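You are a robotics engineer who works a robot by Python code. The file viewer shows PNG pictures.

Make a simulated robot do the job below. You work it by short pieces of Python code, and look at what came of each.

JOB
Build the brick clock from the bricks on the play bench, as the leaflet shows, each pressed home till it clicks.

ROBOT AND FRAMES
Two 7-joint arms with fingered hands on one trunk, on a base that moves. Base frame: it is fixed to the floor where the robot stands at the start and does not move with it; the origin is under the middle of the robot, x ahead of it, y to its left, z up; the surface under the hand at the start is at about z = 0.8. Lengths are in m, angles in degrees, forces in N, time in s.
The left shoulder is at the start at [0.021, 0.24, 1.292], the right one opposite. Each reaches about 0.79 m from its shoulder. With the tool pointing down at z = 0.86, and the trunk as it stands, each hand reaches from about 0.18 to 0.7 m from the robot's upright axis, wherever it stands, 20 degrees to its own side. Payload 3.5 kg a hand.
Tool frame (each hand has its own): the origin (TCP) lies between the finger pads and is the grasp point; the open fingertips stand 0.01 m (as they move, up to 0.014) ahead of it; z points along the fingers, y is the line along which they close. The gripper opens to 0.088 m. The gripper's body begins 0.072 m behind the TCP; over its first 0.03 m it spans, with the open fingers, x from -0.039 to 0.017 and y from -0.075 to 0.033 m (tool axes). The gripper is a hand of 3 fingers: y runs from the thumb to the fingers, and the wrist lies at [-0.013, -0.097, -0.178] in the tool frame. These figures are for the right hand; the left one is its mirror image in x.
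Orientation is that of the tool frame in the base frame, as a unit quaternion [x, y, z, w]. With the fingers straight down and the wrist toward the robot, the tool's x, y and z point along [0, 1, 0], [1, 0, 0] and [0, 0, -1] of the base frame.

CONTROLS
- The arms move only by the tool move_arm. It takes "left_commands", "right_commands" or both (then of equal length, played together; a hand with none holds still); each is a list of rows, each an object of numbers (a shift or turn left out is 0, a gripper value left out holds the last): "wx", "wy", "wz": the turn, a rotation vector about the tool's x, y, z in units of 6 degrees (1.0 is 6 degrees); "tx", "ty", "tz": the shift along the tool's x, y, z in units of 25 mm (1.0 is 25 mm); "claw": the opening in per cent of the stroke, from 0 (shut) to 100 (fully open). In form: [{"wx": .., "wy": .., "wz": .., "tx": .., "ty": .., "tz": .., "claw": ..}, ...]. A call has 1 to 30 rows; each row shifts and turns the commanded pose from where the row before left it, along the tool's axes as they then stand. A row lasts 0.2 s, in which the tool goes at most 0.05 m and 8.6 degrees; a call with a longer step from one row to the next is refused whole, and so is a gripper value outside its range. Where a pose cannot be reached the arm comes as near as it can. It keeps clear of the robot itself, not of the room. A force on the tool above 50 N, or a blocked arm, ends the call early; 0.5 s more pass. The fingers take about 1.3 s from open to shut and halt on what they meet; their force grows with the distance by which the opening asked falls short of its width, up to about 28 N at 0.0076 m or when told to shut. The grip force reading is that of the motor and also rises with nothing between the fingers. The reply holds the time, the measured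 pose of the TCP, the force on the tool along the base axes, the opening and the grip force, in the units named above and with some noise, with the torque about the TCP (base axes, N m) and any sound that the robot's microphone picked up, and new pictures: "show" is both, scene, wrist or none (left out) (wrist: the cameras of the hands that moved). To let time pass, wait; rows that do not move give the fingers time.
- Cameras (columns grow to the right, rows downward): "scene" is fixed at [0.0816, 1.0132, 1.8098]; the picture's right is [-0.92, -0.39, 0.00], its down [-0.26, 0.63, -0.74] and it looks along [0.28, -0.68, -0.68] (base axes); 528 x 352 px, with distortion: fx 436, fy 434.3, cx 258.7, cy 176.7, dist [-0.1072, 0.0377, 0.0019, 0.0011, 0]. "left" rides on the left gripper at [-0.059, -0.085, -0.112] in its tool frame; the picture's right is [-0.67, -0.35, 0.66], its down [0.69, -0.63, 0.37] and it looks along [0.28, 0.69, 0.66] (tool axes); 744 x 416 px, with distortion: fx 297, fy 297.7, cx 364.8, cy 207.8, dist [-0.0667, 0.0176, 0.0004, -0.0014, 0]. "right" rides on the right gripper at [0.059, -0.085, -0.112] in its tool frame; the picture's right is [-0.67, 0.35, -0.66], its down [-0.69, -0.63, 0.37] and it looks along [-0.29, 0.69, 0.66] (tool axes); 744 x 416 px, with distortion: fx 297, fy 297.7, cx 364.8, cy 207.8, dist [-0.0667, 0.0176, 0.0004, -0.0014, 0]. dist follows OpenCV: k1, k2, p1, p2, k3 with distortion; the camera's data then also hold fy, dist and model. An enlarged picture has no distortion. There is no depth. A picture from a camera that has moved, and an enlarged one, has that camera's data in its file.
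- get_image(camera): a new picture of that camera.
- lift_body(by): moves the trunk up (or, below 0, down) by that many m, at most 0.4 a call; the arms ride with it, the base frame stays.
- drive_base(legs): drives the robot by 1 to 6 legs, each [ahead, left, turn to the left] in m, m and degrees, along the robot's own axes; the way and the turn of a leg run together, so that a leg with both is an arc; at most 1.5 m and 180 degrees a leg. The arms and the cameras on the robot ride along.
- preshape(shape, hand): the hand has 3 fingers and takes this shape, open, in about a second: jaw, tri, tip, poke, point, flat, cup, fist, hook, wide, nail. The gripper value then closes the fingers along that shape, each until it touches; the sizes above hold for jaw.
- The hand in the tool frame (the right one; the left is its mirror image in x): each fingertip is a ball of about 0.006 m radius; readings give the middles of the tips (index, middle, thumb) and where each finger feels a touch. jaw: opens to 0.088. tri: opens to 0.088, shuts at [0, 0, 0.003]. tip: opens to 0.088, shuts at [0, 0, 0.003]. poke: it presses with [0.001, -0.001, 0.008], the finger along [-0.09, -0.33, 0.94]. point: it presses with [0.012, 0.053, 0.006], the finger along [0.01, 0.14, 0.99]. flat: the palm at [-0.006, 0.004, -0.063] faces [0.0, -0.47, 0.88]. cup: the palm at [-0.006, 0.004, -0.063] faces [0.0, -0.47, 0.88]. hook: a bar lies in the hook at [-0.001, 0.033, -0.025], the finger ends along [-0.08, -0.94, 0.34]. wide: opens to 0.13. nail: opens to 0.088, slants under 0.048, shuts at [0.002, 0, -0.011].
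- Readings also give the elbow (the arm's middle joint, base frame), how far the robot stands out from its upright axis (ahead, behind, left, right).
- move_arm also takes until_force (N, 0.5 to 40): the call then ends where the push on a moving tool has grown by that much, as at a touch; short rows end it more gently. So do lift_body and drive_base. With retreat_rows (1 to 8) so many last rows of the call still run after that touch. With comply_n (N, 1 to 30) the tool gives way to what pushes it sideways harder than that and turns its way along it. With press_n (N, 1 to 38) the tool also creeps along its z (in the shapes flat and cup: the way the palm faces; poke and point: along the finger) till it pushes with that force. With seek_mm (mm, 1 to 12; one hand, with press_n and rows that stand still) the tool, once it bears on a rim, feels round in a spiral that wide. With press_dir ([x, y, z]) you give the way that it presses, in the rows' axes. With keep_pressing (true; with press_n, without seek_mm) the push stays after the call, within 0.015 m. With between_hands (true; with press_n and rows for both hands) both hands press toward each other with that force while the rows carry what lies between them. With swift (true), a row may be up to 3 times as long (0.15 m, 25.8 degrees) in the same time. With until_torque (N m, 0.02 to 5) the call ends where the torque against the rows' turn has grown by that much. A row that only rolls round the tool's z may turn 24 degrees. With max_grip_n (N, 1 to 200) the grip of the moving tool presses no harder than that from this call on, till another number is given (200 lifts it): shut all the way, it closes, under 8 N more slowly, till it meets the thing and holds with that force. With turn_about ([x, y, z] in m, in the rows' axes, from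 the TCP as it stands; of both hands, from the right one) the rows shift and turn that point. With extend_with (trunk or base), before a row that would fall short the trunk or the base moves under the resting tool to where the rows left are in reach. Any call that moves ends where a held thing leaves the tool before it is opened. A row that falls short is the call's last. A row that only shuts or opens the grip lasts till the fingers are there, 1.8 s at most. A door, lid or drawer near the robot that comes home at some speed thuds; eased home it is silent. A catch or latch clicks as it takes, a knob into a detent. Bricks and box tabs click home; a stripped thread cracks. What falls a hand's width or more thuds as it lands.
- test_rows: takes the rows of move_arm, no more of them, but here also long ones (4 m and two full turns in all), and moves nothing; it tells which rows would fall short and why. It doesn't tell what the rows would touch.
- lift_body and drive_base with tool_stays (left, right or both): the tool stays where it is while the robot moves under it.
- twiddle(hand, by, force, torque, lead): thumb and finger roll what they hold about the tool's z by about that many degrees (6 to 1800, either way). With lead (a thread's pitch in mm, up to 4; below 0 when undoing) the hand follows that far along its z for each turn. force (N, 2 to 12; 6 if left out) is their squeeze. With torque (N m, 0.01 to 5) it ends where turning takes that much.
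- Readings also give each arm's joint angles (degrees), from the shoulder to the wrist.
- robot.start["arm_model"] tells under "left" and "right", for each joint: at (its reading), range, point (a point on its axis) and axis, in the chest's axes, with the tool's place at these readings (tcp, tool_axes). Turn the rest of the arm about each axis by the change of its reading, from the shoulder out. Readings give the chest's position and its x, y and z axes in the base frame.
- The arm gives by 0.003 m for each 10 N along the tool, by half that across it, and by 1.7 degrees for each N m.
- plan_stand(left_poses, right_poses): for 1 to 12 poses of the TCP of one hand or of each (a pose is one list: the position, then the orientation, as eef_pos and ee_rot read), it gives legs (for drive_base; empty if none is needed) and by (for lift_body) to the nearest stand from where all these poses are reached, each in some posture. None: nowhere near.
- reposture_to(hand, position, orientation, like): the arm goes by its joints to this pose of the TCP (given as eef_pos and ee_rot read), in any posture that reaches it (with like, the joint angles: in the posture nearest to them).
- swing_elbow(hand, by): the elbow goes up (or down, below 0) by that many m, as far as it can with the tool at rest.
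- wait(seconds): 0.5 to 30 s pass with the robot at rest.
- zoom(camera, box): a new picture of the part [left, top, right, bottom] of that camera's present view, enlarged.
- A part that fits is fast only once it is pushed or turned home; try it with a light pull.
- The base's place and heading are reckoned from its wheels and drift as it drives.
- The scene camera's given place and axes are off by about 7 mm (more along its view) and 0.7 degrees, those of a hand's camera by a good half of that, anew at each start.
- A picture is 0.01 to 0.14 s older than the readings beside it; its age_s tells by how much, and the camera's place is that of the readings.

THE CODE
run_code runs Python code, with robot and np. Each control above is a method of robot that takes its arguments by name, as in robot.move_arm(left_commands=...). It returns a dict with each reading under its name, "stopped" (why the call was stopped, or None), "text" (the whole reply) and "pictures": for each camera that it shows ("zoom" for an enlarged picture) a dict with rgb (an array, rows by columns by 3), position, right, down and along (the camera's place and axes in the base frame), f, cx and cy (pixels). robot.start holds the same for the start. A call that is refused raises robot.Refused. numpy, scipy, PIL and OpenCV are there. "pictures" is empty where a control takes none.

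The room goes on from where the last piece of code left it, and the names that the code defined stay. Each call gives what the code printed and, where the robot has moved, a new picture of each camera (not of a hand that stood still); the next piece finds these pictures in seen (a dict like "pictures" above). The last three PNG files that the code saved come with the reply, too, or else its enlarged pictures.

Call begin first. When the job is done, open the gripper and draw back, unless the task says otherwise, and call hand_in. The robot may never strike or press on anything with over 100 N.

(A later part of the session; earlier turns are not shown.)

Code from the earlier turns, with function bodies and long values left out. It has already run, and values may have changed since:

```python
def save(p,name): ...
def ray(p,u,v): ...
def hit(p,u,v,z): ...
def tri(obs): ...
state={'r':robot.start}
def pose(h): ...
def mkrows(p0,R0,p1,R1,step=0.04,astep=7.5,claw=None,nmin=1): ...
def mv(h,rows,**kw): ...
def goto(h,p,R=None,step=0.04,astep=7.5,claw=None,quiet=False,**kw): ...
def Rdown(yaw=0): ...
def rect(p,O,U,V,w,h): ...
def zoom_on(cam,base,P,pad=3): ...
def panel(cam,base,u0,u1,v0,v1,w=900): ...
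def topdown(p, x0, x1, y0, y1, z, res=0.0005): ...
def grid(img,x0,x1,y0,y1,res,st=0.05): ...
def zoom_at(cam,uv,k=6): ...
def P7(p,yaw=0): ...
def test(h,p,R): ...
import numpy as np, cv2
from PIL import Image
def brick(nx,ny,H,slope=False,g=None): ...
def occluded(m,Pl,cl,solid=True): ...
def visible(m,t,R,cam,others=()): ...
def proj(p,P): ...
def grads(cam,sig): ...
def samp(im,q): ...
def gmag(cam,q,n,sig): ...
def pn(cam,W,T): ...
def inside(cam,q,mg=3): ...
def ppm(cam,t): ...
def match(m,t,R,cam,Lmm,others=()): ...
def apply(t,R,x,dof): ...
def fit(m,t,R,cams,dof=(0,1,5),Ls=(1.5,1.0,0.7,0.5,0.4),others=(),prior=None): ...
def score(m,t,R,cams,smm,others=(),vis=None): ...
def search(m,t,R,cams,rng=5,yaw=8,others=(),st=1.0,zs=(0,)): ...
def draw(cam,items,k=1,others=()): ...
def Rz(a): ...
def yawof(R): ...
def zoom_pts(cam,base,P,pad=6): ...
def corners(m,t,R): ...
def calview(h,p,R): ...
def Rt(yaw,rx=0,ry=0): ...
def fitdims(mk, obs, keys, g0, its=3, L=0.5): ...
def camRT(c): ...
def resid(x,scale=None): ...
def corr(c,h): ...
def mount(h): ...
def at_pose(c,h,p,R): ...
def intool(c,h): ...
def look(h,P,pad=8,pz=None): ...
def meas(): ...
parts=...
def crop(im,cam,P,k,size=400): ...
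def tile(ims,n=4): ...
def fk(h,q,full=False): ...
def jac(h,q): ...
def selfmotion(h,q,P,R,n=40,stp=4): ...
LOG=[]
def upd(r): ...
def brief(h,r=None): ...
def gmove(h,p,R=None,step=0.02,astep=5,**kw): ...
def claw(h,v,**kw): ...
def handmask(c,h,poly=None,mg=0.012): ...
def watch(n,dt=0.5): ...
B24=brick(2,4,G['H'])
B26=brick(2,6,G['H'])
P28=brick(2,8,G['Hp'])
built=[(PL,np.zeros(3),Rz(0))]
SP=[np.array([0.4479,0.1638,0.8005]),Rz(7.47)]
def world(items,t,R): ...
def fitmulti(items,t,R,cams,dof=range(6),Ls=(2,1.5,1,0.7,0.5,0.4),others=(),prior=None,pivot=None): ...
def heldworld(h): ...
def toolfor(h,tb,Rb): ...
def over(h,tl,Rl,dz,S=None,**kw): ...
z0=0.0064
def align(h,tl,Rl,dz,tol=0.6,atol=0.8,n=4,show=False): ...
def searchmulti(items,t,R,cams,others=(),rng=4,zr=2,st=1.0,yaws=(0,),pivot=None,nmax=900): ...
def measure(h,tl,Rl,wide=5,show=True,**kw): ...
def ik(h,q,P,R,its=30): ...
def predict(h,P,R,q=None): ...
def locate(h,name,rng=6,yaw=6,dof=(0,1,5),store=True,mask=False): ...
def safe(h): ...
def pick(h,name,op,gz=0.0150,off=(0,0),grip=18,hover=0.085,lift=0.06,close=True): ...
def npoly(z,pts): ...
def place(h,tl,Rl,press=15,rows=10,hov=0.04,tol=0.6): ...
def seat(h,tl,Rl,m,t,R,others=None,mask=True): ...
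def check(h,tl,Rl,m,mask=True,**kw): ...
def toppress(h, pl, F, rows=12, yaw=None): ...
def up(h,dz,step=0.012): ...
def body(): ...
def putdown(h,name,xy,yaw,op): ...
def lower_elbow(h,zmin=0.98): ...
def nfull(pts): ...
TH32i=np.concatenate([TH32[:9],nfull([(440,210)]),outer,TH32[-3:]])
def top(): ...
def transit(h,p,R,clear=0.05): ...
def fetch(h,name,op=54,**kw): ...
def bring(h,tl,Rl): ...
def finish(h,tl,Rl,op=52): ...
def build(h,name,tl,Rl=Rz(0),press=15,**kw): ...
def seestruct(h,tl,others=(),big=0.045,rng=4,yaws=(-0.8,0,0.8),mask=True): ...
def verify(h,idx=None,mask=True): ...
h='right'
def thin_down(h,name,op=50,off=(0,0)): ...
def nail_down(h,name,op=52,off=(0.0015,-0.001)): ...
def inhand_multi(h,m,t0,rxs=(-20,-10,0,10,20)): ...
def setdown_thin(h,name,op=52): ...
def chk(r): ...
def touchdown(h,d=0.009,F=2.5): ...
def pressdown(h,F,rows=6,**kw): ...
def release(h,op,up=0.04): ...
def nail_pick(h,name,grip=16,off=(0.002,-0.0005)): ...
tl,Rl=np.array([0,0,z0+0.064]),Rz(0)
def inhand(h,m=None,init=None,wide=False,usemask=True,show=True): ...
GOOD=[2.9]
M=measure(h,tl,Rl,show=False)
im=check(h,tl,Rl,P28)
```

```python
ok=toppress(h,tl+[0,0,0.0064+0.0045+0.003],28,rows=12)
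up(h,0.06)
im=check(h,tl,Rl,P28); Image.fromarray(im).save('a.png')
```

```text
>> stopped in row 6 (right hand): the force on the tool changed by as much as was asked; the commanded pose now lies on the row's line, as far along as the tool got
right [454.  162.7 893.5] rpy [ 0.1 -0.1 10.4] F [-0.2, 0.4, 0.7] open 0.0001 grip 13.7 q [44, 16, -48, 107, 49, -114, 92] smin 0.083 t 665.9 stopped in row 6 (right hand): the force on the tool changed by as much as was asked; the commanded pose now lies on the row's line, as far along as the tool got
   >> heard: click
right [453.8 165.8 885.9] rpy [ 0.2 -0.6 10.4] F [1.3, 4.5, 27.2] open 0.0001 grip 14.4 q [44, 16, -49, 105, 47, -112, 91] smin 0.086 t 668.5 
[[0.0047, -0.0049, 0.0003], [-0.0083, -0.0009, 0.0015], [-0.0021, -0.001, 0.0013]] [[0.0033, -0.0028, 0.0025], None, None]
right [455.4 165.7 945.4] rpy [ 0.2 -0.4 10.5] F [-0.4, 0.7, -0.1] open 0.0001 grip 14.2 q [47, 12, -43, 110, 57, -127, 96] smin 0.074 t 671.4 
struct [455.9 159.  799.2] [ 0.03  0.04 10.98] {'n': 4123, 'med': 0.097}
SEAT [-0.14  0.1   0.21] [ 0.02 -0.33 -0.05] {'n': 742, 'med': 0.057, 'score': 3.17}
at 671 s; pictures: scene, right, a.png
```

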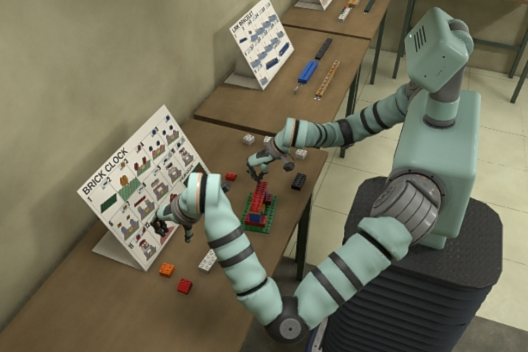

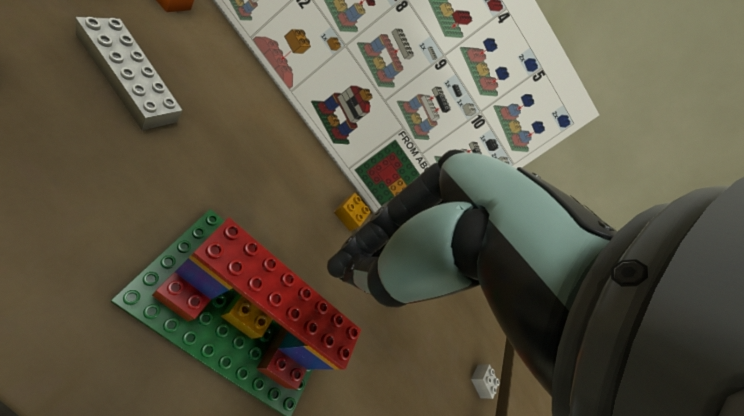

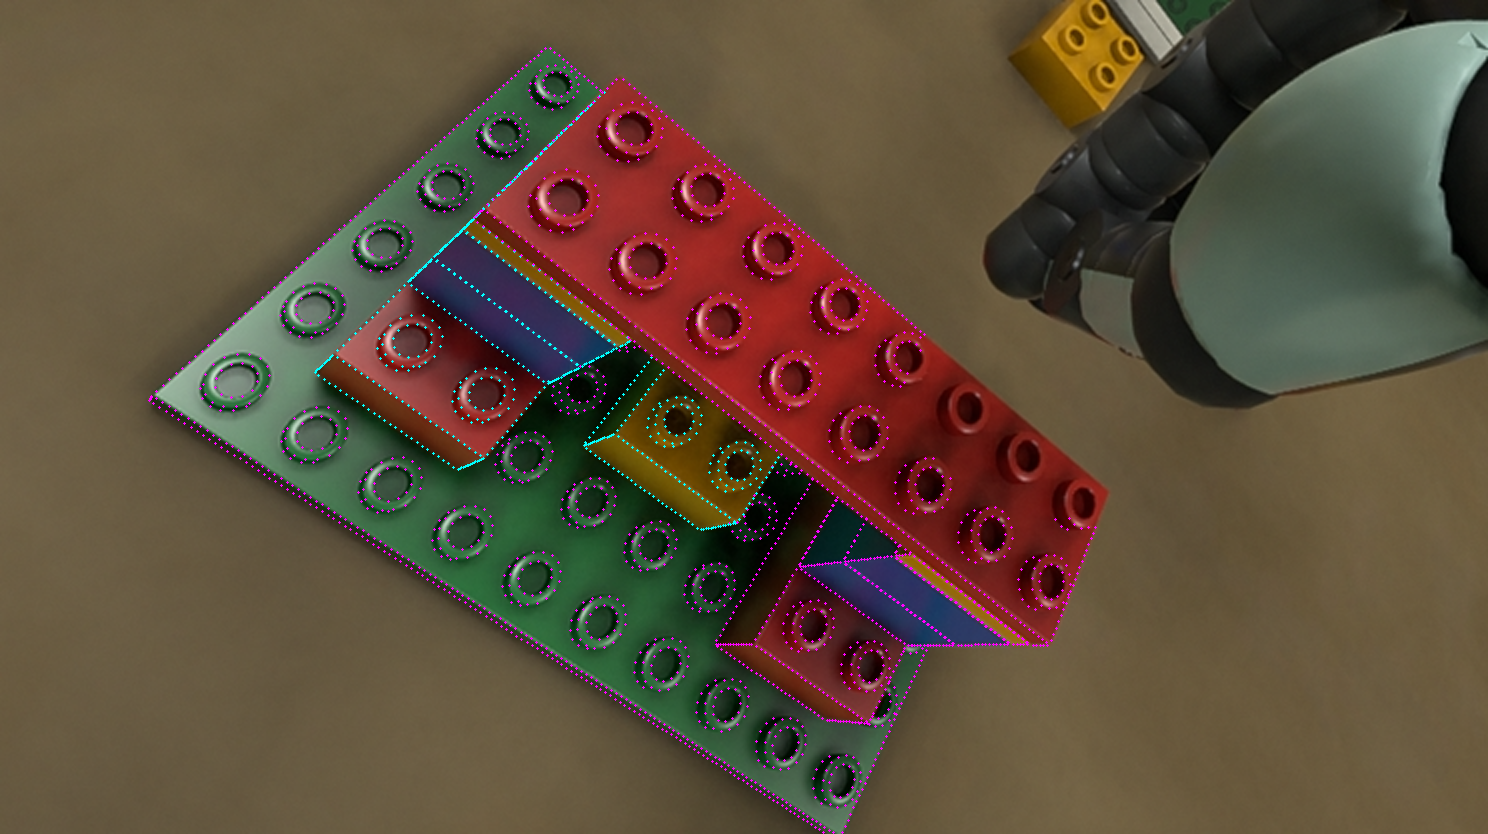

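```python
built.append((P28,tl,Rl))
for y in (0.048,-0.048):
    toppress(h,tl+[0,y,0.0064+0.0045],16,rows=6); up(h,0.035)
up(h,0.03); claw(h,54)
im=verify(h,[10])
gmove(h,[0.46,-0.14,1.0],Rdown(0),step=0.035)
h='left'; tl,Rl=np.array([0,0,z0+0.0704]),Rz(0)
a=fetch(h,'w26',gz=0.016,lift=0.07); b=bring(h,tl,Rl)
Image.fromarray(tile([a,b])).save('a.png')
```

```text
>> stopped in row 6 (right hand): the force on the tool changed by as much as was asked; the commanded pose now lies on the row's line, as far along as the tool got
right [447.  206.5 891.5] rpy [ 0.4 -0.1 11. ] F [-0.3, -0.1, 0.1] open 0.0001 grip 14.1 q [52, 13, -56, 101, 51, -112, 100] smin 0.086 t 675.6 stopped in row 6 (right hand): the force on the tool changed by as much as was asked; the commanded pose now lies on the row's line, as far along as the tool got
right [446.7 206.3 889.3] rpy [-0.  -0.2 11. ] F [-1.5, -0.8, 16.3] open 0.0001 grip 14.1 q [52, 13, -56, 100, 50, -112, 99] smin 0.087 t 677.0 
[[0.003, -0.0025, 0.0013], [-0.0101, 0.0017, 0.0031], [-0.0034, -0.0007, 0.0007]] None
right [447.2 206.1 924.3] rpy [-0.2 -0.3 11. ] F [-0.2, 0.1, -0.1] open 0.0001 grip 14.2 q [53, 12, -52, 104, 56, -121, 102] smin 0.080 t 679.4 
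   >> stopped in row 6 (right hand): the force on the tool changed by as much as was asked; the commanded pose now lies on the row's line, as far along as the tool got
right [464.3 113.7 890.3] rpy [ 0.2 -0.3 10.9] F [-0.5, 0.6, -0.2] open 0.0001 grip 13.9 q [45, 27, -50, 111, 52, -107, 90] smin 0.081 t 684.4 stopped in row 6 (right hand): the force on the tool changed by as much as was asked; the commanded pose now lies on the row's line, as far along as the tool got
right [464.8 113.6 887.2] rpy [ 0.  -0.6 11. ] F [-1.9, -0.7, 16.2] open 0.0001 grip 13.3 q [45, 27, -50, 110, 51, -106, 90] smin 0.082 t 685.8 
[[0.003, -0.0025, 0.0013], [-0.0103, 0.0025, 0.0029], [-0.0034, 0.0007, 0.0008]] None
right [466.  113.4 919.8] rpy [-0.1 -0.4 11.1] F [0.2, 0.7, -0.1] open 0.0001 grip 14.0 q [47, 26, -47, 113, 58, -113, 92] smin 0.077 t 687.8 
right [466.5 115.1 948.5] rpy [-0.  -0.2 11. ] F [-0.6, 0.1, 0.3] open 0.0001 grip 14.2 q [50, 26, -44, 114, 64, -120, 95] smin 0.073 t 689.8 
struct [458.3 159.9 799.7] [-0.06 -0.07 11.29] {'n': 5889, 'med': 0.092}
10 SEAT [-0.   -0.02  0.13] [ 0.12 -0.38  0.04] {'n': 916, 'med': 0.058, 'score': 3.25}
right [ 461.1 -142.1  999.6] rpy [-0.1  0.2 -0. ] F [-0.1, 0.1, 0.3] open 0.0475 grip 0.0 q [29, 61, -13, 126, 81, -107, 78] smin 0.071 t 693.7 
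left [506.6 379.5 885.5] rpy [-0.3  0.1 -4.2] F [-0.1, -0.2, 0.6] open 0.045 grip 0.1 q [25, 32, -15, 110, 54, -99, 56] smin 0.086 t 697.9 
w26 [506.  380.5 801.5] [ 0.   0.  -4.3] {'n': 675, 'med': 0.044, 'score': 2.72}
w26 [505.6 381.9 801.5] [ 0.    0.   -4.29] {'n': 620, 'med': 0.043, 'score': 2.41}
left [505.9 382.7 818.1] rpy [ 0.3  0.2 -4.3] F [-0.7, 0.3, 1.1] open 0.0471 grip 0.1 q [21, 30, -19, 102, 43, -84, 50] smin 0.093 t 702.2 
left [506.  382.8 818.3] rpy [ 0.3  0.  -4.3] F [0.2, 0.1, -1.2] open 0.0246 grip 18.1 q [21, 30, -19, 102, 43, -84, 50] smin 0.093 t 704.5 
[[-0.0054, 0.0181, 0.0028], [0.0098, 0.0178, 0.0033], [-0.0001, -0.0194, 0.0015]]
left [503.4 382.8 888.4] rpy [ 0.2  0.1 -4.3] F [0.1, 0.1, -0.8] open 0.0246 grip 18.0 q [25, 32, -14, 110, 54, -100, 56] smin 0.085 t 706.6 
in hand [ -0.9   -1.3  -16.28] [0.02 0.68 1.21] {'n': 449, 'med': 0.045, 'score': 3.14}
in hand [ -1.04  -1.08 -16.36] [0.05 0.86 0.5 ] {'n': 447, 'med': 0.05, 'score': 3.11}
at 710 s; pictures: scene, right, left, a.png
```

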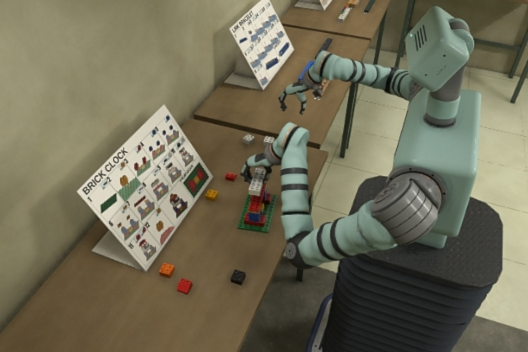

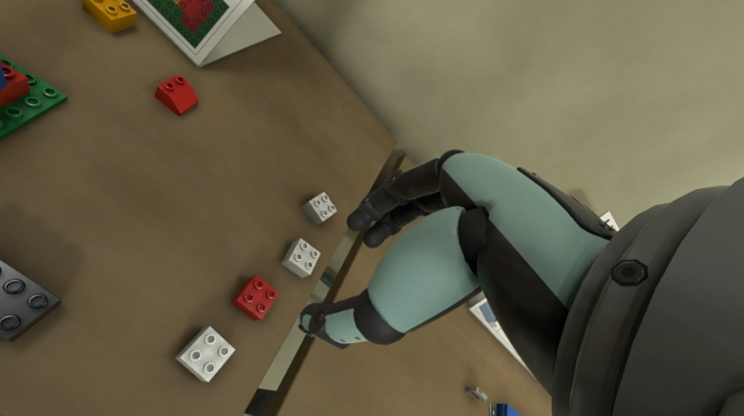

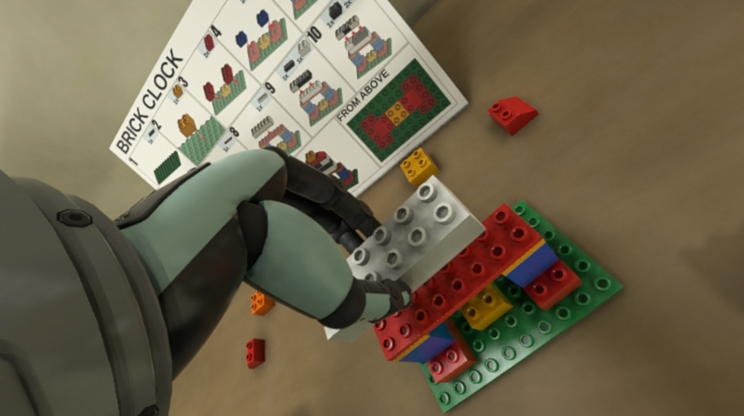

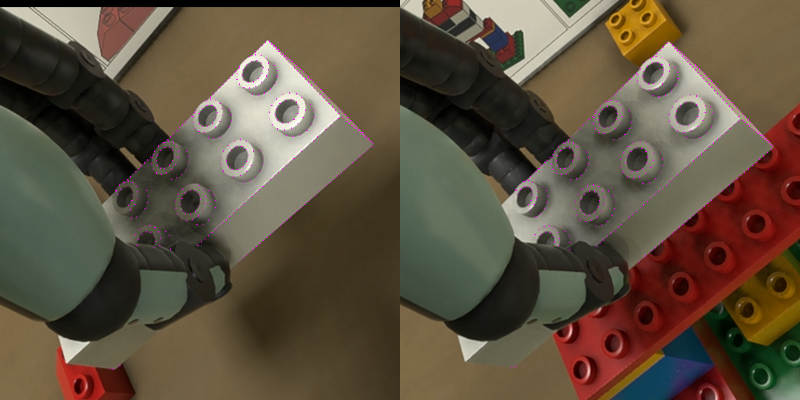

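```python
def settle(h,tl,Rl,atol=0.7):
    chk(over(h,tl,Rl,0.03,step=0.012)); safe(h)
    M=measure(h,tl,Rl,show=False)
    chk(over(h,tl,Rl,0.011,S=(M['t'],M['R']),step=0.007,quiet=True)); safe(h)
    M=align(h,tl,Rl,0.007,atol=atol,n=4)
    if np.linalg.norm(M['e'][:2])>0.0015: raise RuntimeError('not aligned')
    SP[0]=np.array([M['t'][0],M['t'][1],SP[0][2]]);SP[1]=Rz(yawof(M['R']))
    touchdown(h,0.009,3); M=measure(h,tl,Rl,show=False)
    for i in range(6):
        a=M['eR'].as_euler('xyz',degrees=True)
        if M['e'][2]<0.0040 and abs(a[2])<1.2: return M
        if abs(a[2])>atol or np.linalg.norm(M['e'][:2])>0.0008:
            over(h,tl,Rl,0.0055,S=(M['t'],M['R']),step=0.004,astep=1,quiet=True)
        else: touchdown(h,0.006,3.5)
        M=measure(h,tl,Rl,show=False)
    Image.fromarray(M['im2']).save('err.png'); raise RuntimeError('not in lead-in')
M=settle(h,tl,Rl,atol=0.6)
r=pressdown(h,8,4); M=measure(h,tl,Rl)
Image.fromarray(M['im2']).save('a.png')
```

```text
left [458.7 162.3 923.1] rpy [-0.1 -1.  10.6] F [-0.6, -0.1, 0.7] open 0.0245 grip 17.9 q [42, 8, -41, 107, 50, -140, 114] smin 0.076 t 711.0 
  OFFSET [-0.17  1.14 28.66] [-0.03 -0.3  -0.19]
  OFFSET [ 0.28 -0.43 11.38] [0.2  0.01 0.22]
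  OFFSET [-0.73 -0.28  6.59] [0.09 0.   0.16]
  OFFSET [0.28 0.18 7.35] [0.08 0.08 0.17]
   >> stopped in row 7 (left hand): the force on the tool changed by as much as was asked; the commanded pose now lies on the row's line, as far along as the tool got
  OFFSET [-0.29 -0.07  3.8 ] [-0.14  0.08 -0.07]
left [458.9 160.6 896.5] rpy [-0.1 -0.6 10.9] F [1.4, 1.7, 8.8] open 0.0244 grip 17.5 q [42, 10, -45, 105, 48, -133, 114] smin 0.081 t 716.1 
in hand [ -1.17  -0.86 -15.43] [-0.08  0.67  0.21] {'n': 438, 'med': 0.059, 'score': 2.99}
struct [458.1 159.6 800.6] [-0.04  0.17 11.13] {'n': 4692, 'med': 0.091}
  OFFSET [-0.3  -0.05  3.62] [-0.1  -0.15 -0.05]
at 716 s; pictures: scene, left, a.png
```

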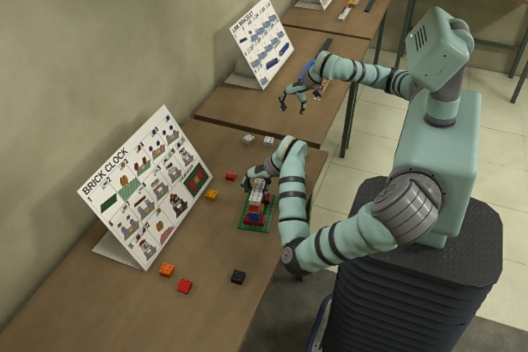

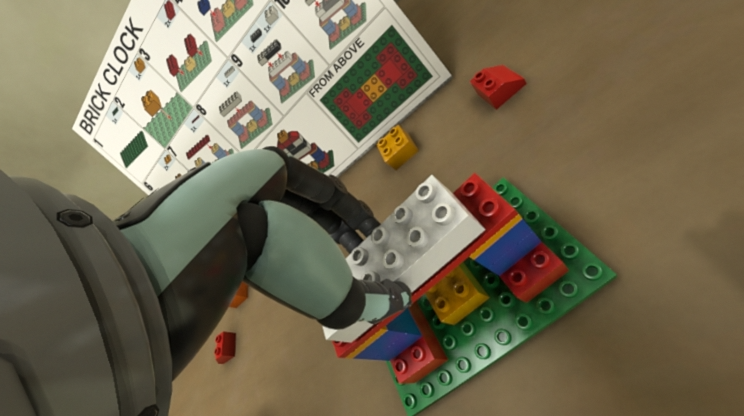

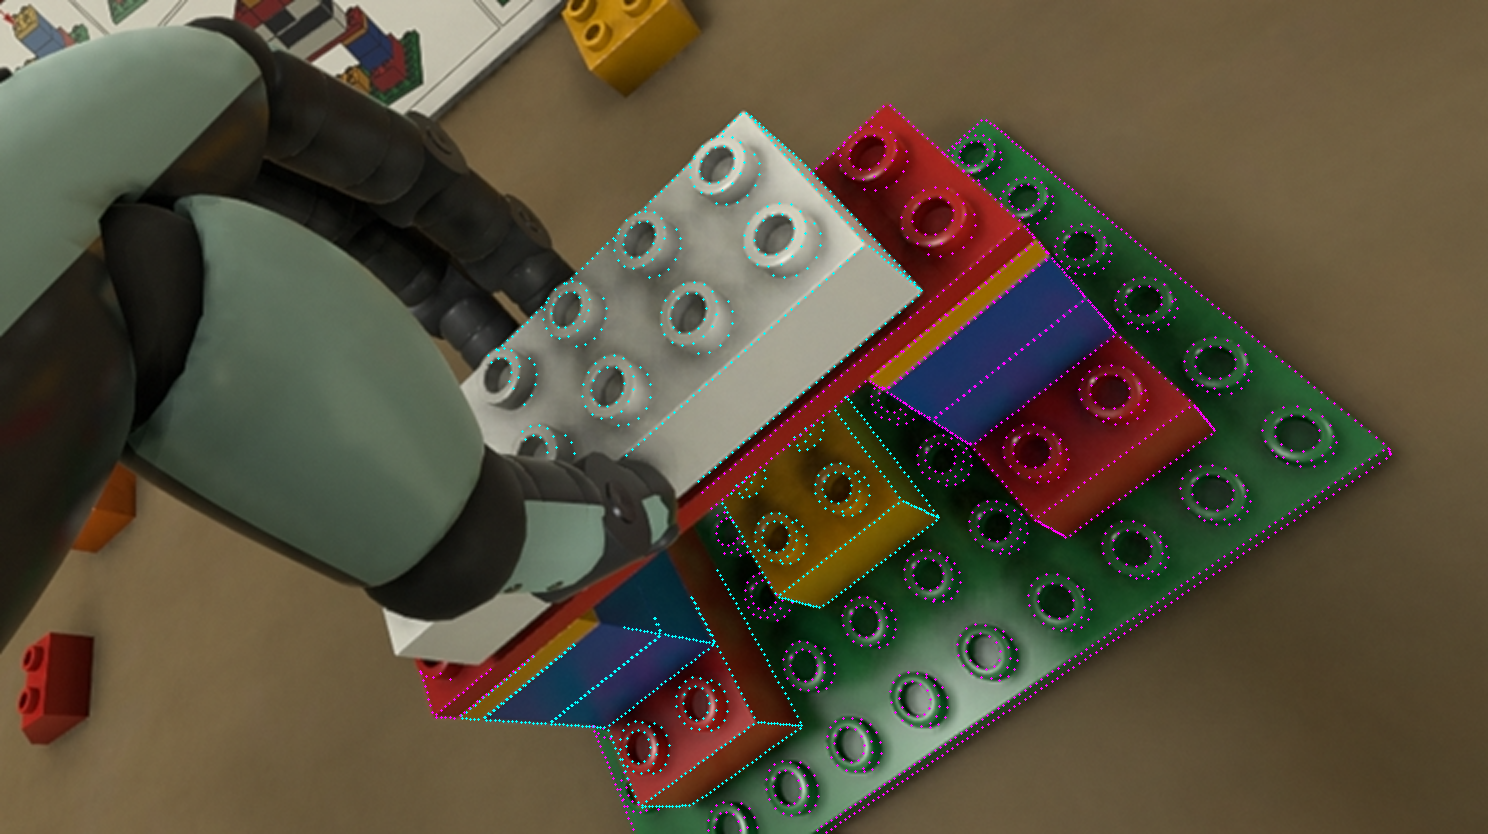

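```python
release(h,52,0.04)
claw(h,0,max_grip_n=14)
gmove(h,SP[1].apply(tl)+SP[0]+[0,0,0.07],Rdown(yawof(SP[1])))
im=check(h,tl,Rl,B26)
ok=toppress(h,tl+[0,0,0.0192+0.0045+0.003],34,rows=14)
up(h,0.05)
im=check(h,tl,Rl,B26); Image.fromarray(im).save('a.png')
```

```text
eased [0.92, 0.97, 8.23] [0.1, 1.0, 4.1]
left [458.9 160.7 896.8] rpy [ 0.  -0.6 10.9] F [0.1, -0.9, 0.1] open 0.045 grip 0.0 q [42, 10, -45, 105, 48, -133, 114] smin 0.081 t 719.7 
left [458.4 160.7 935.6] rpy [-0.  -0.5 10.5] F [-0.6, -0.7, 0.4] open 0.0455 grip 0.1 q [42, 5, -38, 108, 52, -144, 113] smin 0.073 t 721.8 
left [458.2 159.3 948.5] rpy [ 0.   0.  11.6] F [0.3, -0.1, 0.0] open 0.0 grip 14.0 q [42, 3, -36, 108, 55, -149, 116] smin 0.070 t 724.9 
struct [458.6 159.3 801. ] [-0.02  0.15 11.61] {'n': 4763, 'med': 0.104}
SEAT [-0.47 -0.16  3.76] [-0.19 -0.21 -0.11] {'n': 514, 'med': 0.055, 'score': 3.0}
   >> stopped in row 6 (left hand): the force on the tool changed by as much as was asked; the commanded pose now lies on the row's line, as far along as the tool got
left [459.5 156.2 911.3] rpy [-0.  -0.2 11.6] F [-0.2, 0.3, 0.3] open 0.0 grip 14.2 q [42, 7, -42, 105, 50, -138, 114] smin 0.079 t 729.0 stopped in row 6 (left hand): the force on the tool changed by as much as was asked; the commanded pose now lies on the row's line, as far along as the tool got
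left [461.1 155.3 904.9] rpy [ 0.1 -0.7 11. ] F [8.1, 1.3, 32.9] open 0.0 grip 14.1 q [42, 8, -43, 104, 48, -134, 113] smin 0.082 t 732.0 
[[-0.0061, -0.0042, 0.0008], [0.0085, -0.0047, 0.0017], [0.0014, 0.0032, -0.0004]] [None, [0.0088, -0.003, 0.0037], None]
left [459.6 155.1 954.3] rpy [ 0.  -0.6 11. ] F [0.6, 0.4, 0.0] open 0.0 grip 14.4 q [43, 1, -35, 108, 53, -149, 114] smin 0.072 t 734.8 
struct [455.7 158.4 801.1] [-0.09  0.07 13.27] {'n': 4802, 'med': 0.093}
SEAT [-0.2   0.03  1.34] [-0.23 -3.75 -0.09] {'n': 565, 'med': 0.055, 'score': 3.1}
at 736 s; pictures: scene, left, a.png
```

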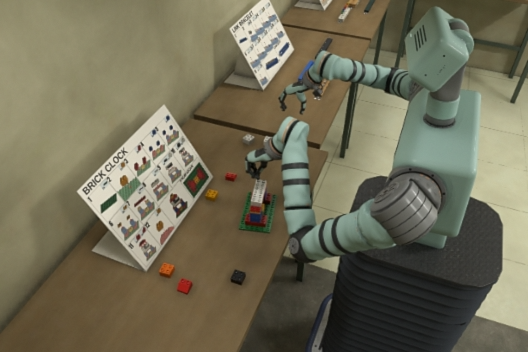

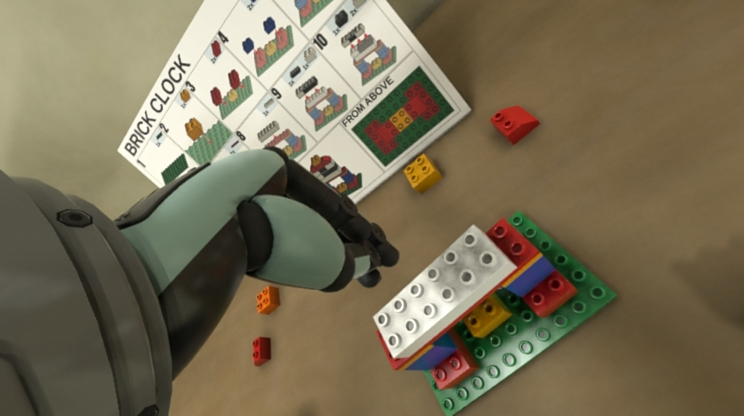

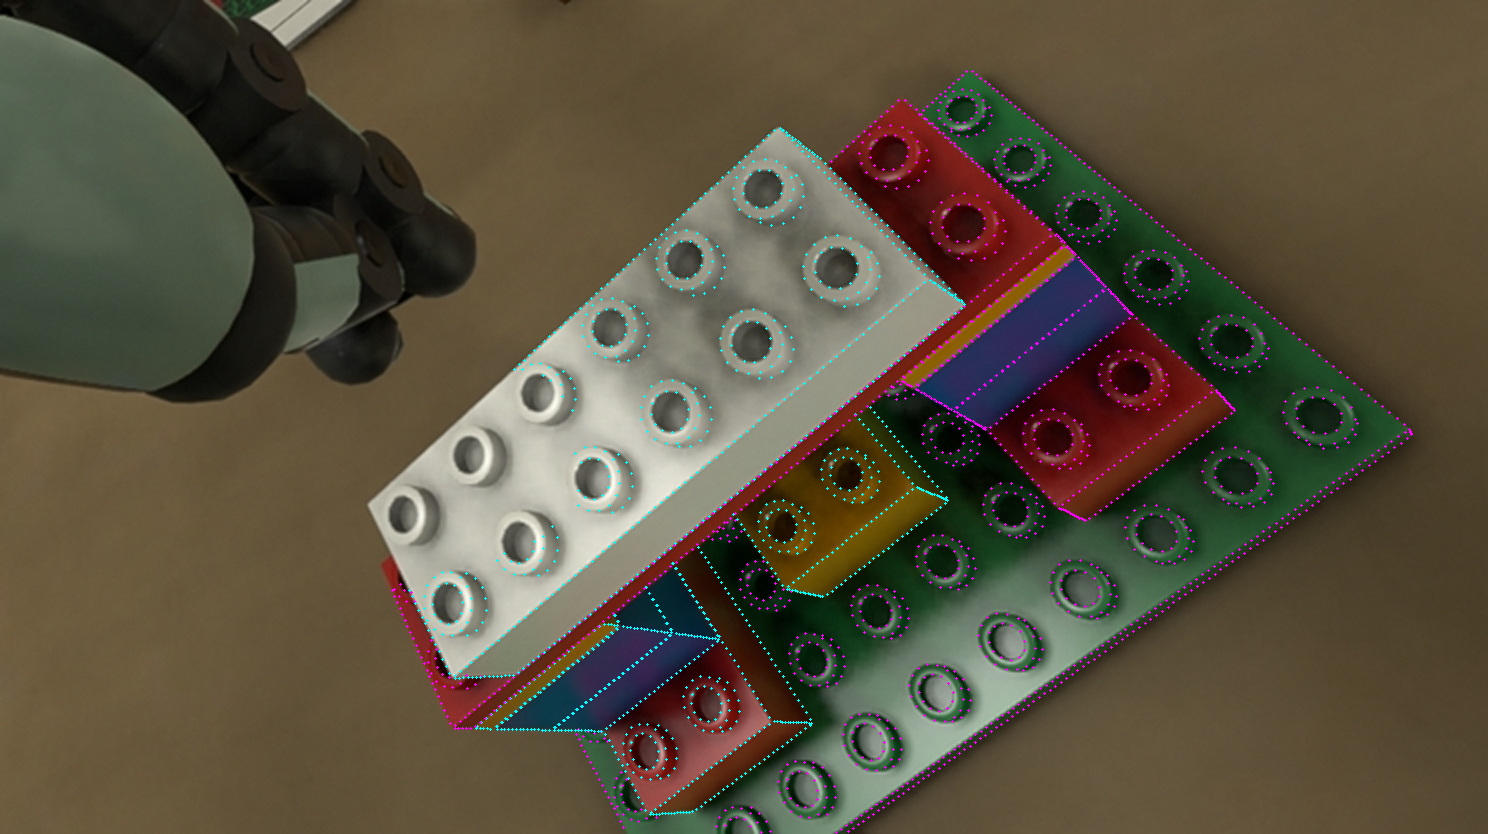

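```python
claw(h,30); claw(h,0,max_grip_n=10); print(state['r'][h+'_fingertips'])
ok=toppress(h,tl+[0.007,0,0.0192+0.0045+0.002],30,rows=12)
up(h,0.05)
im=check(h,tl,Rl,B26); Image.fromarray(im).save('a.png')
```

```text
[[-0.0053, 0.0034, 0.0041], [0.009, 0.0022, 0.0026], [0.0004, -0.0052, 0.0036]]
   >> stopped in row 6 (left hand): the force on the tool changed by as much as was asked; the commanded pose now lies on the row's line, as far along as the tool got
left [463.1 156.8 911.7] rpy [-0.2  0.  13.6] F [-0.4, -0.4, 0.9] open 0.0002 grip 10.4 q [42, 6, -41, 104, 48, -139, 115] smin 0.081 t 743.3 stopped in row 6 (left hand): the force on the tool changed by as much as was asked; the commanded pose now lies on the row's line, as far along as the tool got
left [464.1 158.  910.4] rpy [-0.7 -0.7 13.7] F [3.2, 0.8, 27.2] open 0.0002 grip 9.5 q [42, 7, -42, 104, 47, -136, 114] smin 0.083 t 745.8 
[[-0.005, 0.0007, 0.0031], [0.0101, -0.0004, 0.0018], [0.0013, -0.0034, 0.0006]] [[-0.0049, 0.0019, 0.0077], None, None]
left [464.4 157.2 961.8] rpy [-0.6 -0.6 13.4] F [-0.1, 0.2, 0.7] open 0.0002 grip 10.0 q [42, 0, -33, 107, 52, -151, 115] smin 0.074 t 748.5 
struct [456.4 158.3 802.7] [ 0.14  0.01 13.16] {'n': 4581, 'med': 0.095}
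SEAT [-0.22  0.    0.25] [-0.02  0.31 -0.08] {'n': 616, 'med': 0.047, 'score': 3.08}
at 748 s; pictures: scene, left, a.png
```

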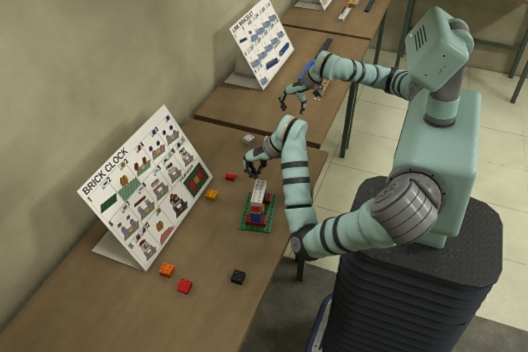

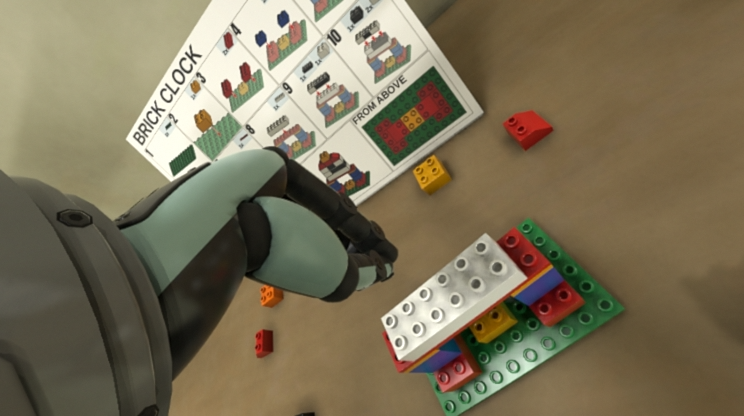

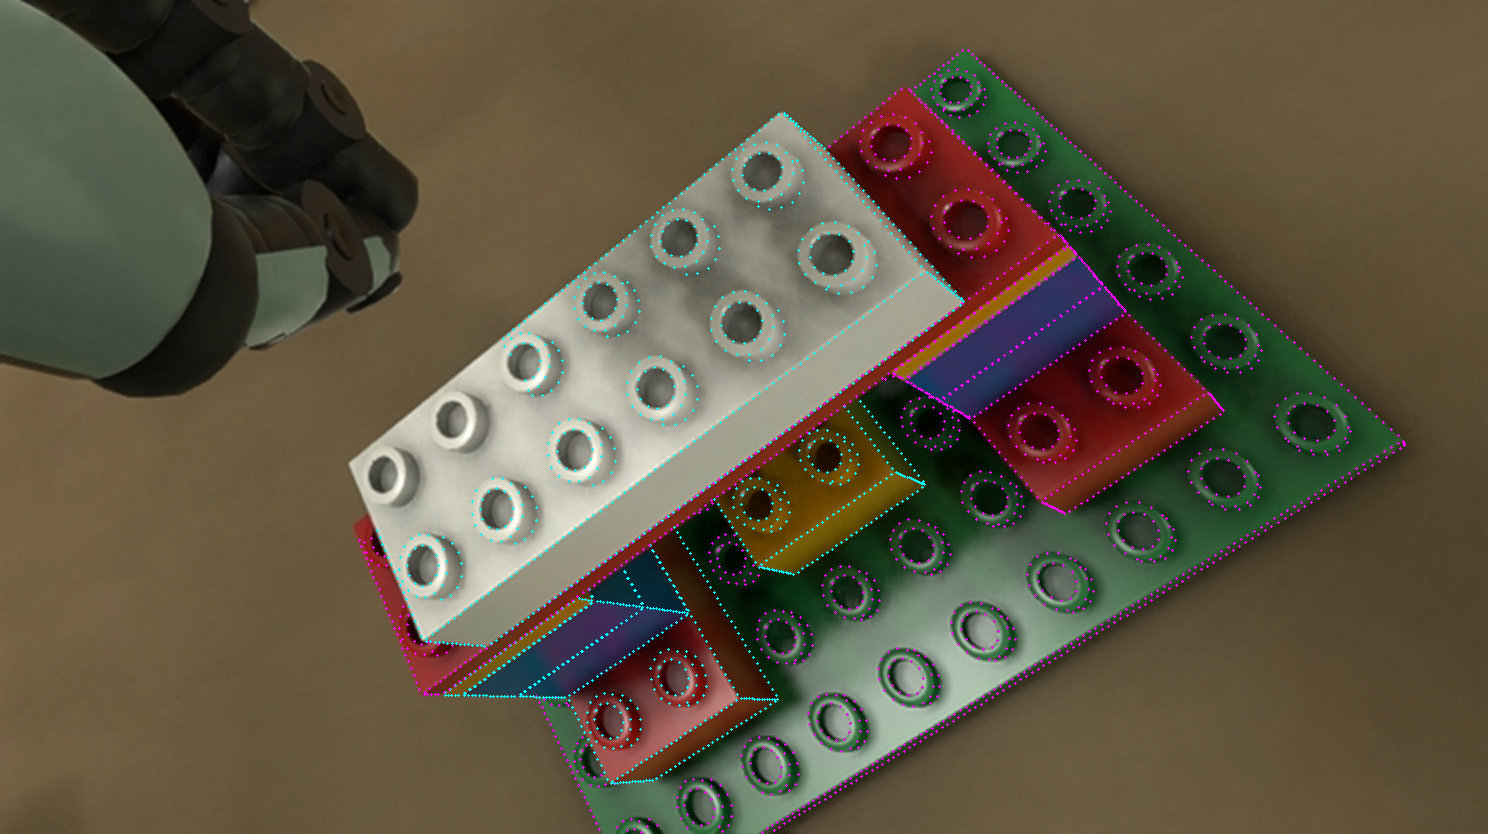

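```python
print([ (l['clock'],[x for x in l['text'].split('\n') if 'heard' in x]) for l in LOG if 'heard' in l['text']])
ok=toppress(h,tl+[0.001,0,0.0192+0.0045],37,rows=15)
up(h,0.05)
im=check(h,tl,Rl,B26); Image.fromarray(im).save('a.png')
```

```text
[(119.5, ['heard: click']), (169.6, ['heard: click']), (294.1, ['heard: click']), (326.4, ['heard: click']), (355.3, ['heard: click']), (384.0, ['heard: click']), (413.2, ['heard: click']), (501.6, ['heard: click']), (553.5, ['heard: click']), (668.5, ['heard: click'])]
   >> stopped in row 6 (left hand): the force on the tool changed by as much as was asked; the commanded pose now lies on the row's line, as far along as the tool got
left [457.1 155.8 910.2] rpy [-0.1  0.2 13.1] F [0.9, 0.8, 2.2] open 0.0002 grip 10.0 q [41, 6, -41, 104, 48, -139, 114] smin 0.081 t 751.9 stopped in row 6 (left hand): the force on the tool changed by as much as was asked; the commanded pose now lies on the row's line, as far along as the tool got
   >> heard: click
left [459.9 157.6 908.5] rpy [-0.8 -0.5 13.4] F [5.5, 0.7, 35.5] open 0.0002 grip 9.8 q [41, 6, -42, 104, 46, -136, 114] smin 0.083 t 755.2 
[[-0.0053, -0.0008, 0.0028], [0.0101, -0.0004, 0.0018], [0.0024, -0.0029, 0.0019]] [[-0.0049, -0.0004, 0.0072], None, None]
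left [460.6 156.3 958.7] rpy [-1.  -0.6 13.5] F [-0.2, 0.9, -0.1] open 0.0002 grip 10.1 q [41, -1, -34, 108, 50, -150, 114] smin 0.076 t 758.6 
struct [457.3 159.3 801.7] [ 0.07  0.05 13.41] {'n': 4657, 'med': 0.099}
SEAT [-0.23  0.03  0.13] [-0.23  0.   -0.08] {'n': 567, 'med': 0.04, 'score': 3.06}
at 759 s; pictures: scene, left, a.png
```

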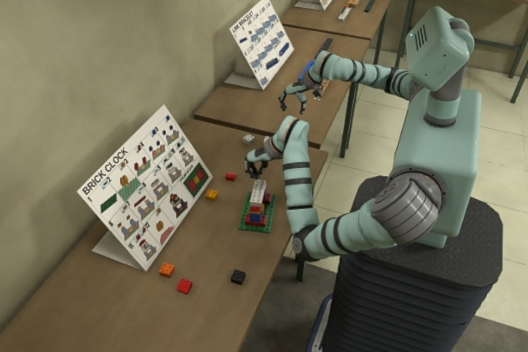

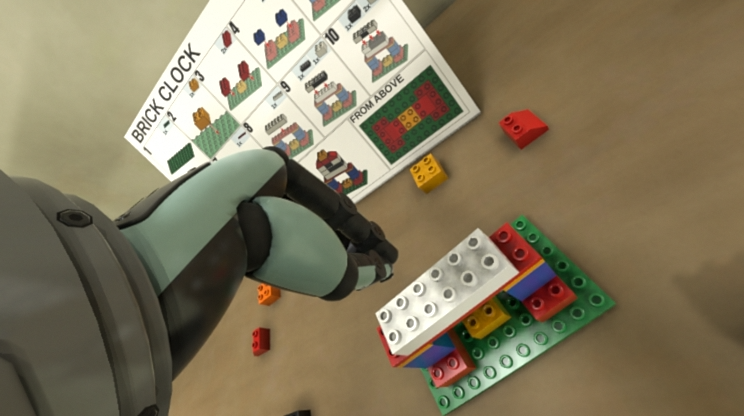

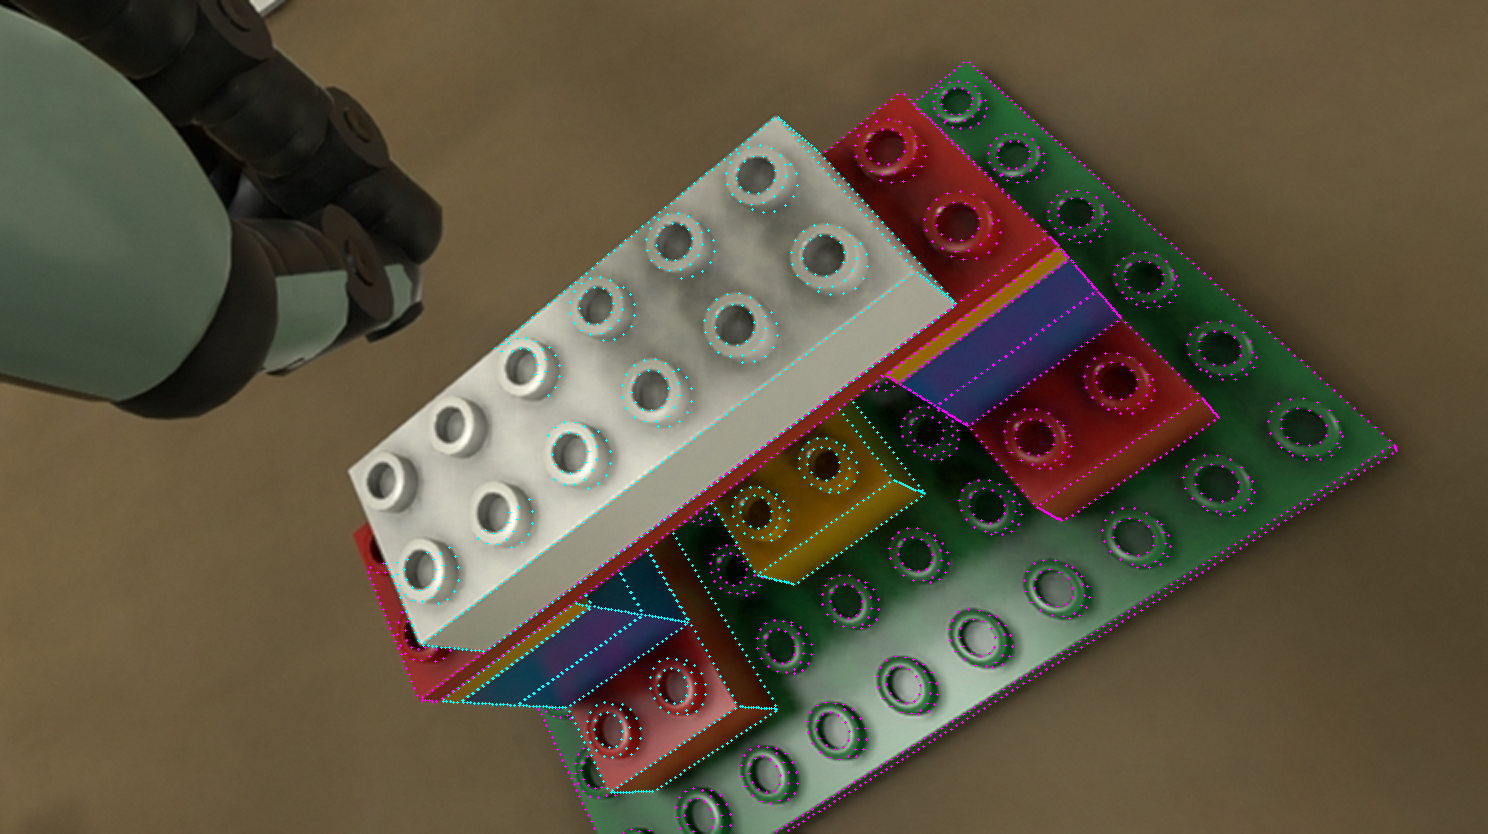

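```python
built.append((B26,tl,Rl))
claw('left',54); gmove('left',[0.47,0.30,0.98],Rdown(5),step=0.03); gmove('left',[0.46,0.48,0.99],Rdown(0),step=0.035)
h='right'; GOOD[0]=2.4
m,t,R=parts['k24']; transit(h,t+[0,0,0.13],Rdown(yawof(R)))
a=locate(h,'k24',rng=8,yaw=6)[0]
b=fetch(h,'k24',gz=0.016,lift=0.07)
tl,Rl=np.array([0,-0.016,z0+0.0896]),Rz(0)
c=bring(h,tl,Rl)
Image.fromarray(tile([a,b,c])).save('a.png')
```

```text
left [469.2 300.  979.2] rpy [-0.1  0.1  5.1] F [-0.3, -0.1, -0.6] open 0.0471 grip 0.1 q [36, 22, -20, 123, 70, -145, 98] smin 0.049 t 761.9 
left [460.9 479.5 989.7] rpy [-0.2 -0.3 -0.2] F [-0.6, -0.6, -0.6] open 0.0471 grip 0.1 q [22, 39, 8, 122, 80, -123, 62] smin 0.070 t 763.6 
k24 [382.5 -12.4 800.3] [ 0.    0.   -0.09] {'n': 554, 'med': 0.062, 'score': 2.92}
right [383.4 -13.  884.2] rpy [ 0.1 -0.2 -0. ] F [-0.8, -1.1, 0.6] open 0.0475 grip 0.1 q [28, 47, -45, 135, 53, -112, 103] smin 0.061 t 768.1 
k24 [383.  -13.2 800.4] [ 0.    0.   -0.14] {'n': 511, 'med': 0.05, 'score': 2.82}
k24 [381.8 -13.1 800.9] [ 0.    0.   -0.07] {'n': 480, 'med': 0.05, 'score': 2.54}
right [382.6 -13.4 817.4] rpy [-0.2  0.3 -0. ] F [1.1, 0.6, 0.6] open 0.0475 grip 0.0 q [24, 46, -51, 126, 38, -98, 98] smin 0.073 t 771.8 
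right [382.5 -13.3 817.5] rpy [-0.2  0.3 -0. ] F [0.2, -0.2, -0.6] open 0.0235 grip 18.0 q [24, 46, -51, 126, 38, -98, 98] smin 0.073 t 774.1 
[[0.006, 0.0167, 0.0031], [-0.0098, 0.0171, 0.0036], [0.0002, -0.0212, 0.0019]]
right [381.6 -12.8 887.2] rpy [-0.   0.5 -0.5] F [0.2, 0.5, -0.8] open 0.0221 grip 18.0 q [28, 46, -44, 136, 55, -115, 104] smin 0.059 t 776.3 
in hand [ -2.44   1.31 -16.61] [ 0.02 -0.6  -1.94] {'n': 336, 'med': 0.03, 'score': 3.11}
in hand [ -2.46   1.24 -16.6 ] [-0.01 -0.4  -1.59] {'n': 335, 'med': 0.042, 'score': 3.13}
at 780 s; pictures: scene, right, left, a.png
```

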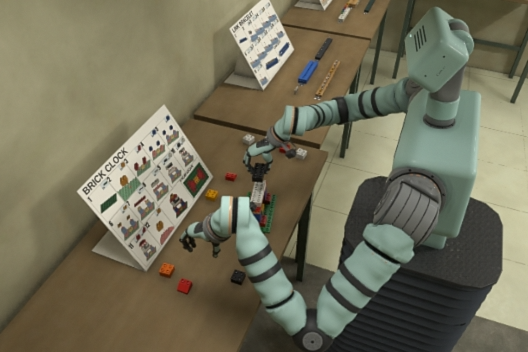

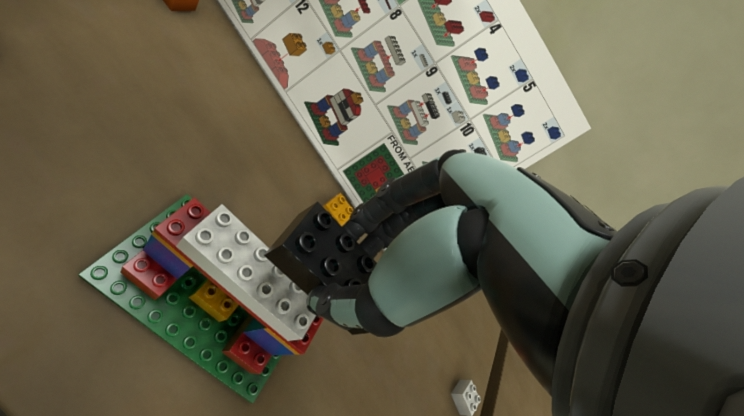

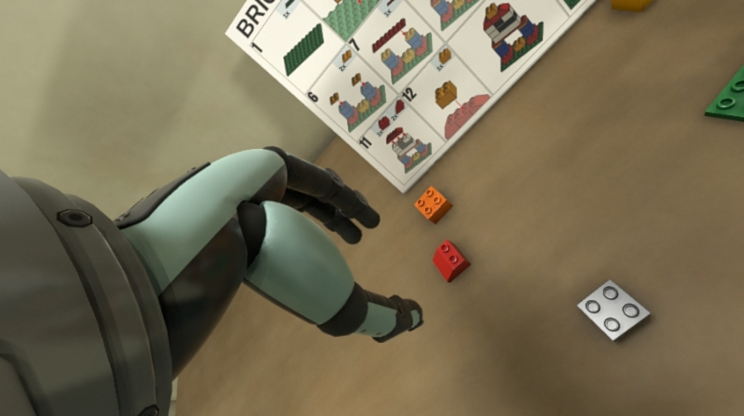

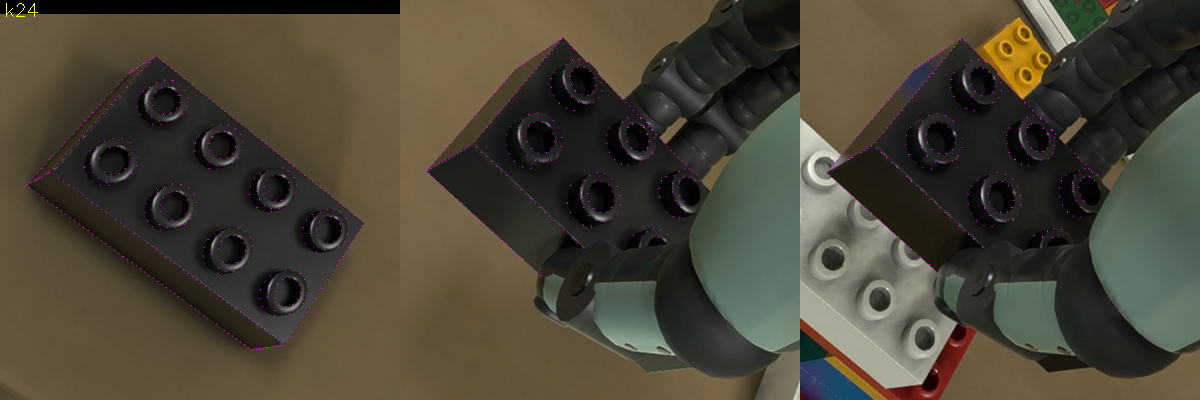

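```python
GOOD[0]=2.7
M=settle(h,tl,Rl)
r=pressdown(h,8,4); M=measure(h,tl,Rl,show=False)
release(h,52,0.04)
claw(h,0,max_grip_n=10)
gmove(h,SP[1].apply(tl)+SP[0]+[0,0,0.07],Rdown(yawof(SP[1])))
im=check(h,tl,Rl,B24)
ok=toppress(h,tl+[0.0015,0,0.0192+0.0045+0.003],28,rows=13)
up(h,0.05)
im=check(h,tl,Rl,B24); Image.fromarray(im).save('a.png')
```

```text
right [463.5 144.6 944.2] rpy [-0.2  0.6 15.4] F [0.4, 0.3, 0.8] open 0.0221 grip 18.0 q [54, 24, -49, 111, 64, -115, 94] smin 0.077 t 781.2 
  OFFSET [ 0.3   0.25 31.65] [-0.14  0.45  0.29]
  OFFSET [-0.69 -0.39 11.03] [-0.03 -0.04 -0.18]
  OFFSET [ 0.53 -0.27  6.17] [ 0.02  0.   -0.12]
   >> stopped in row 6 (right hand): the force on the tool changed by as much as was asked; the commanded pose now lies on the row's line, as far along as the tool got
  OFFSET [ 0.11 -0.12  3.52] [-0.01 -0.03  0.08]
right [463.8 143.9 916.1] rpy [-0.2  0.1 14.9] F [0.9, -0.3, 8.0] open 0.0221 grip 17.5 q [51, 24, -51, 109, 58, -110, 91] smin 0.081 t 785.5 
  OFFSET [ 0.1  -0.1   3.35] [-0.03 -0.19  0.09]
eased [0.21, -1.67, 7.72] [-0.6, -2.0, 5.4]
right [464.5 145.  915. ] rpy [-0.3  0.4 14.8] F [0.3, 0.0, 0.7] open 0.045 grip 0.1 q [51, 24, -51, 109, 58, -110, 91] smin 0.081 t 789.4 
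right [463.9 144.3 955.3] rpy [-0.1  0.3 14.8] F [-0.4, 0.3, 0.3] open 0.045 grip 0.1 q [54, 24, -48, 112, 66, -118, 95] smin 0.075 t 791.8 
right [460.4 144.  965.2] rpy [ 0.5 -0.1 13.6] F [0.2, 0.0, 0.4] open 0.0002 grip 10.1 q [55, 24, -47, 113, 68, -121, 98] smin 0.072 t 794.4 
struct [457.9 159.5 799.3] [ 0.   -0.05 13.48] {'n': 5382, 'med': 0.099}
SEAT [ 0.05 -0.04  3.33] [ 0.04 -0.06  0.12] {'n': 400, 'med': 0.03, 'score': 3.17}
   >> stopped in row 5 (right hand): the force on the tool changed by as much as was asked; the commanded pose now lies on the row's line, as far along as the tool got
right [463.4 146.7 932.5] rpy [-0.3 -0.1 13.3] F [0.2, -0.4, 0.7] open 0.0002 grip 10.0 q [52, 23, -50, 110, 60, -115, 95] smin 0.078 t 797.8 stopped in row 5 (right hand): the force on the tool changed by as much as was asked; the commanded pose now lies on the row's line, as far along as the tool got
   >> heard: click
right [464.  146.7 927.4] rpy [ 0.4 -0.9 13.6] F [2.3, -0.7, 26.9] open 0.0002 grip 10.1 q [51, 24, -50, 110, 58, -112, 93] smin 0.080 t 800.9 
[[0.0052, -0.0023, 0.0025], [-0.0085, 0.0007, 0.0024], [-0.002, -0.0052, 0.0019]] [[0.0049, -0.0003, 0.0073], None, None]
right [464.4 148.2 976.3] rpy [ 0.1 -0.8 13.6] F [-0.8, -0.7, 0.1] open 0.0002 grip 10.3 q [56, 23, -46, 112, 68, -123, 98] smin 0.072 t 803.5 
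struct [457.9 159.9 799.5] [-0.12 -0.18 13.68] {'n': 5605, 'med': 0.11}
SEAT [ 0.09 -0.01  0.66] [-0.01 -0.63  0.1 ] {'n': 457, 'med': 0.038, 'score': 3.21}
at 806 s; pictures: scene, right, a.png
```

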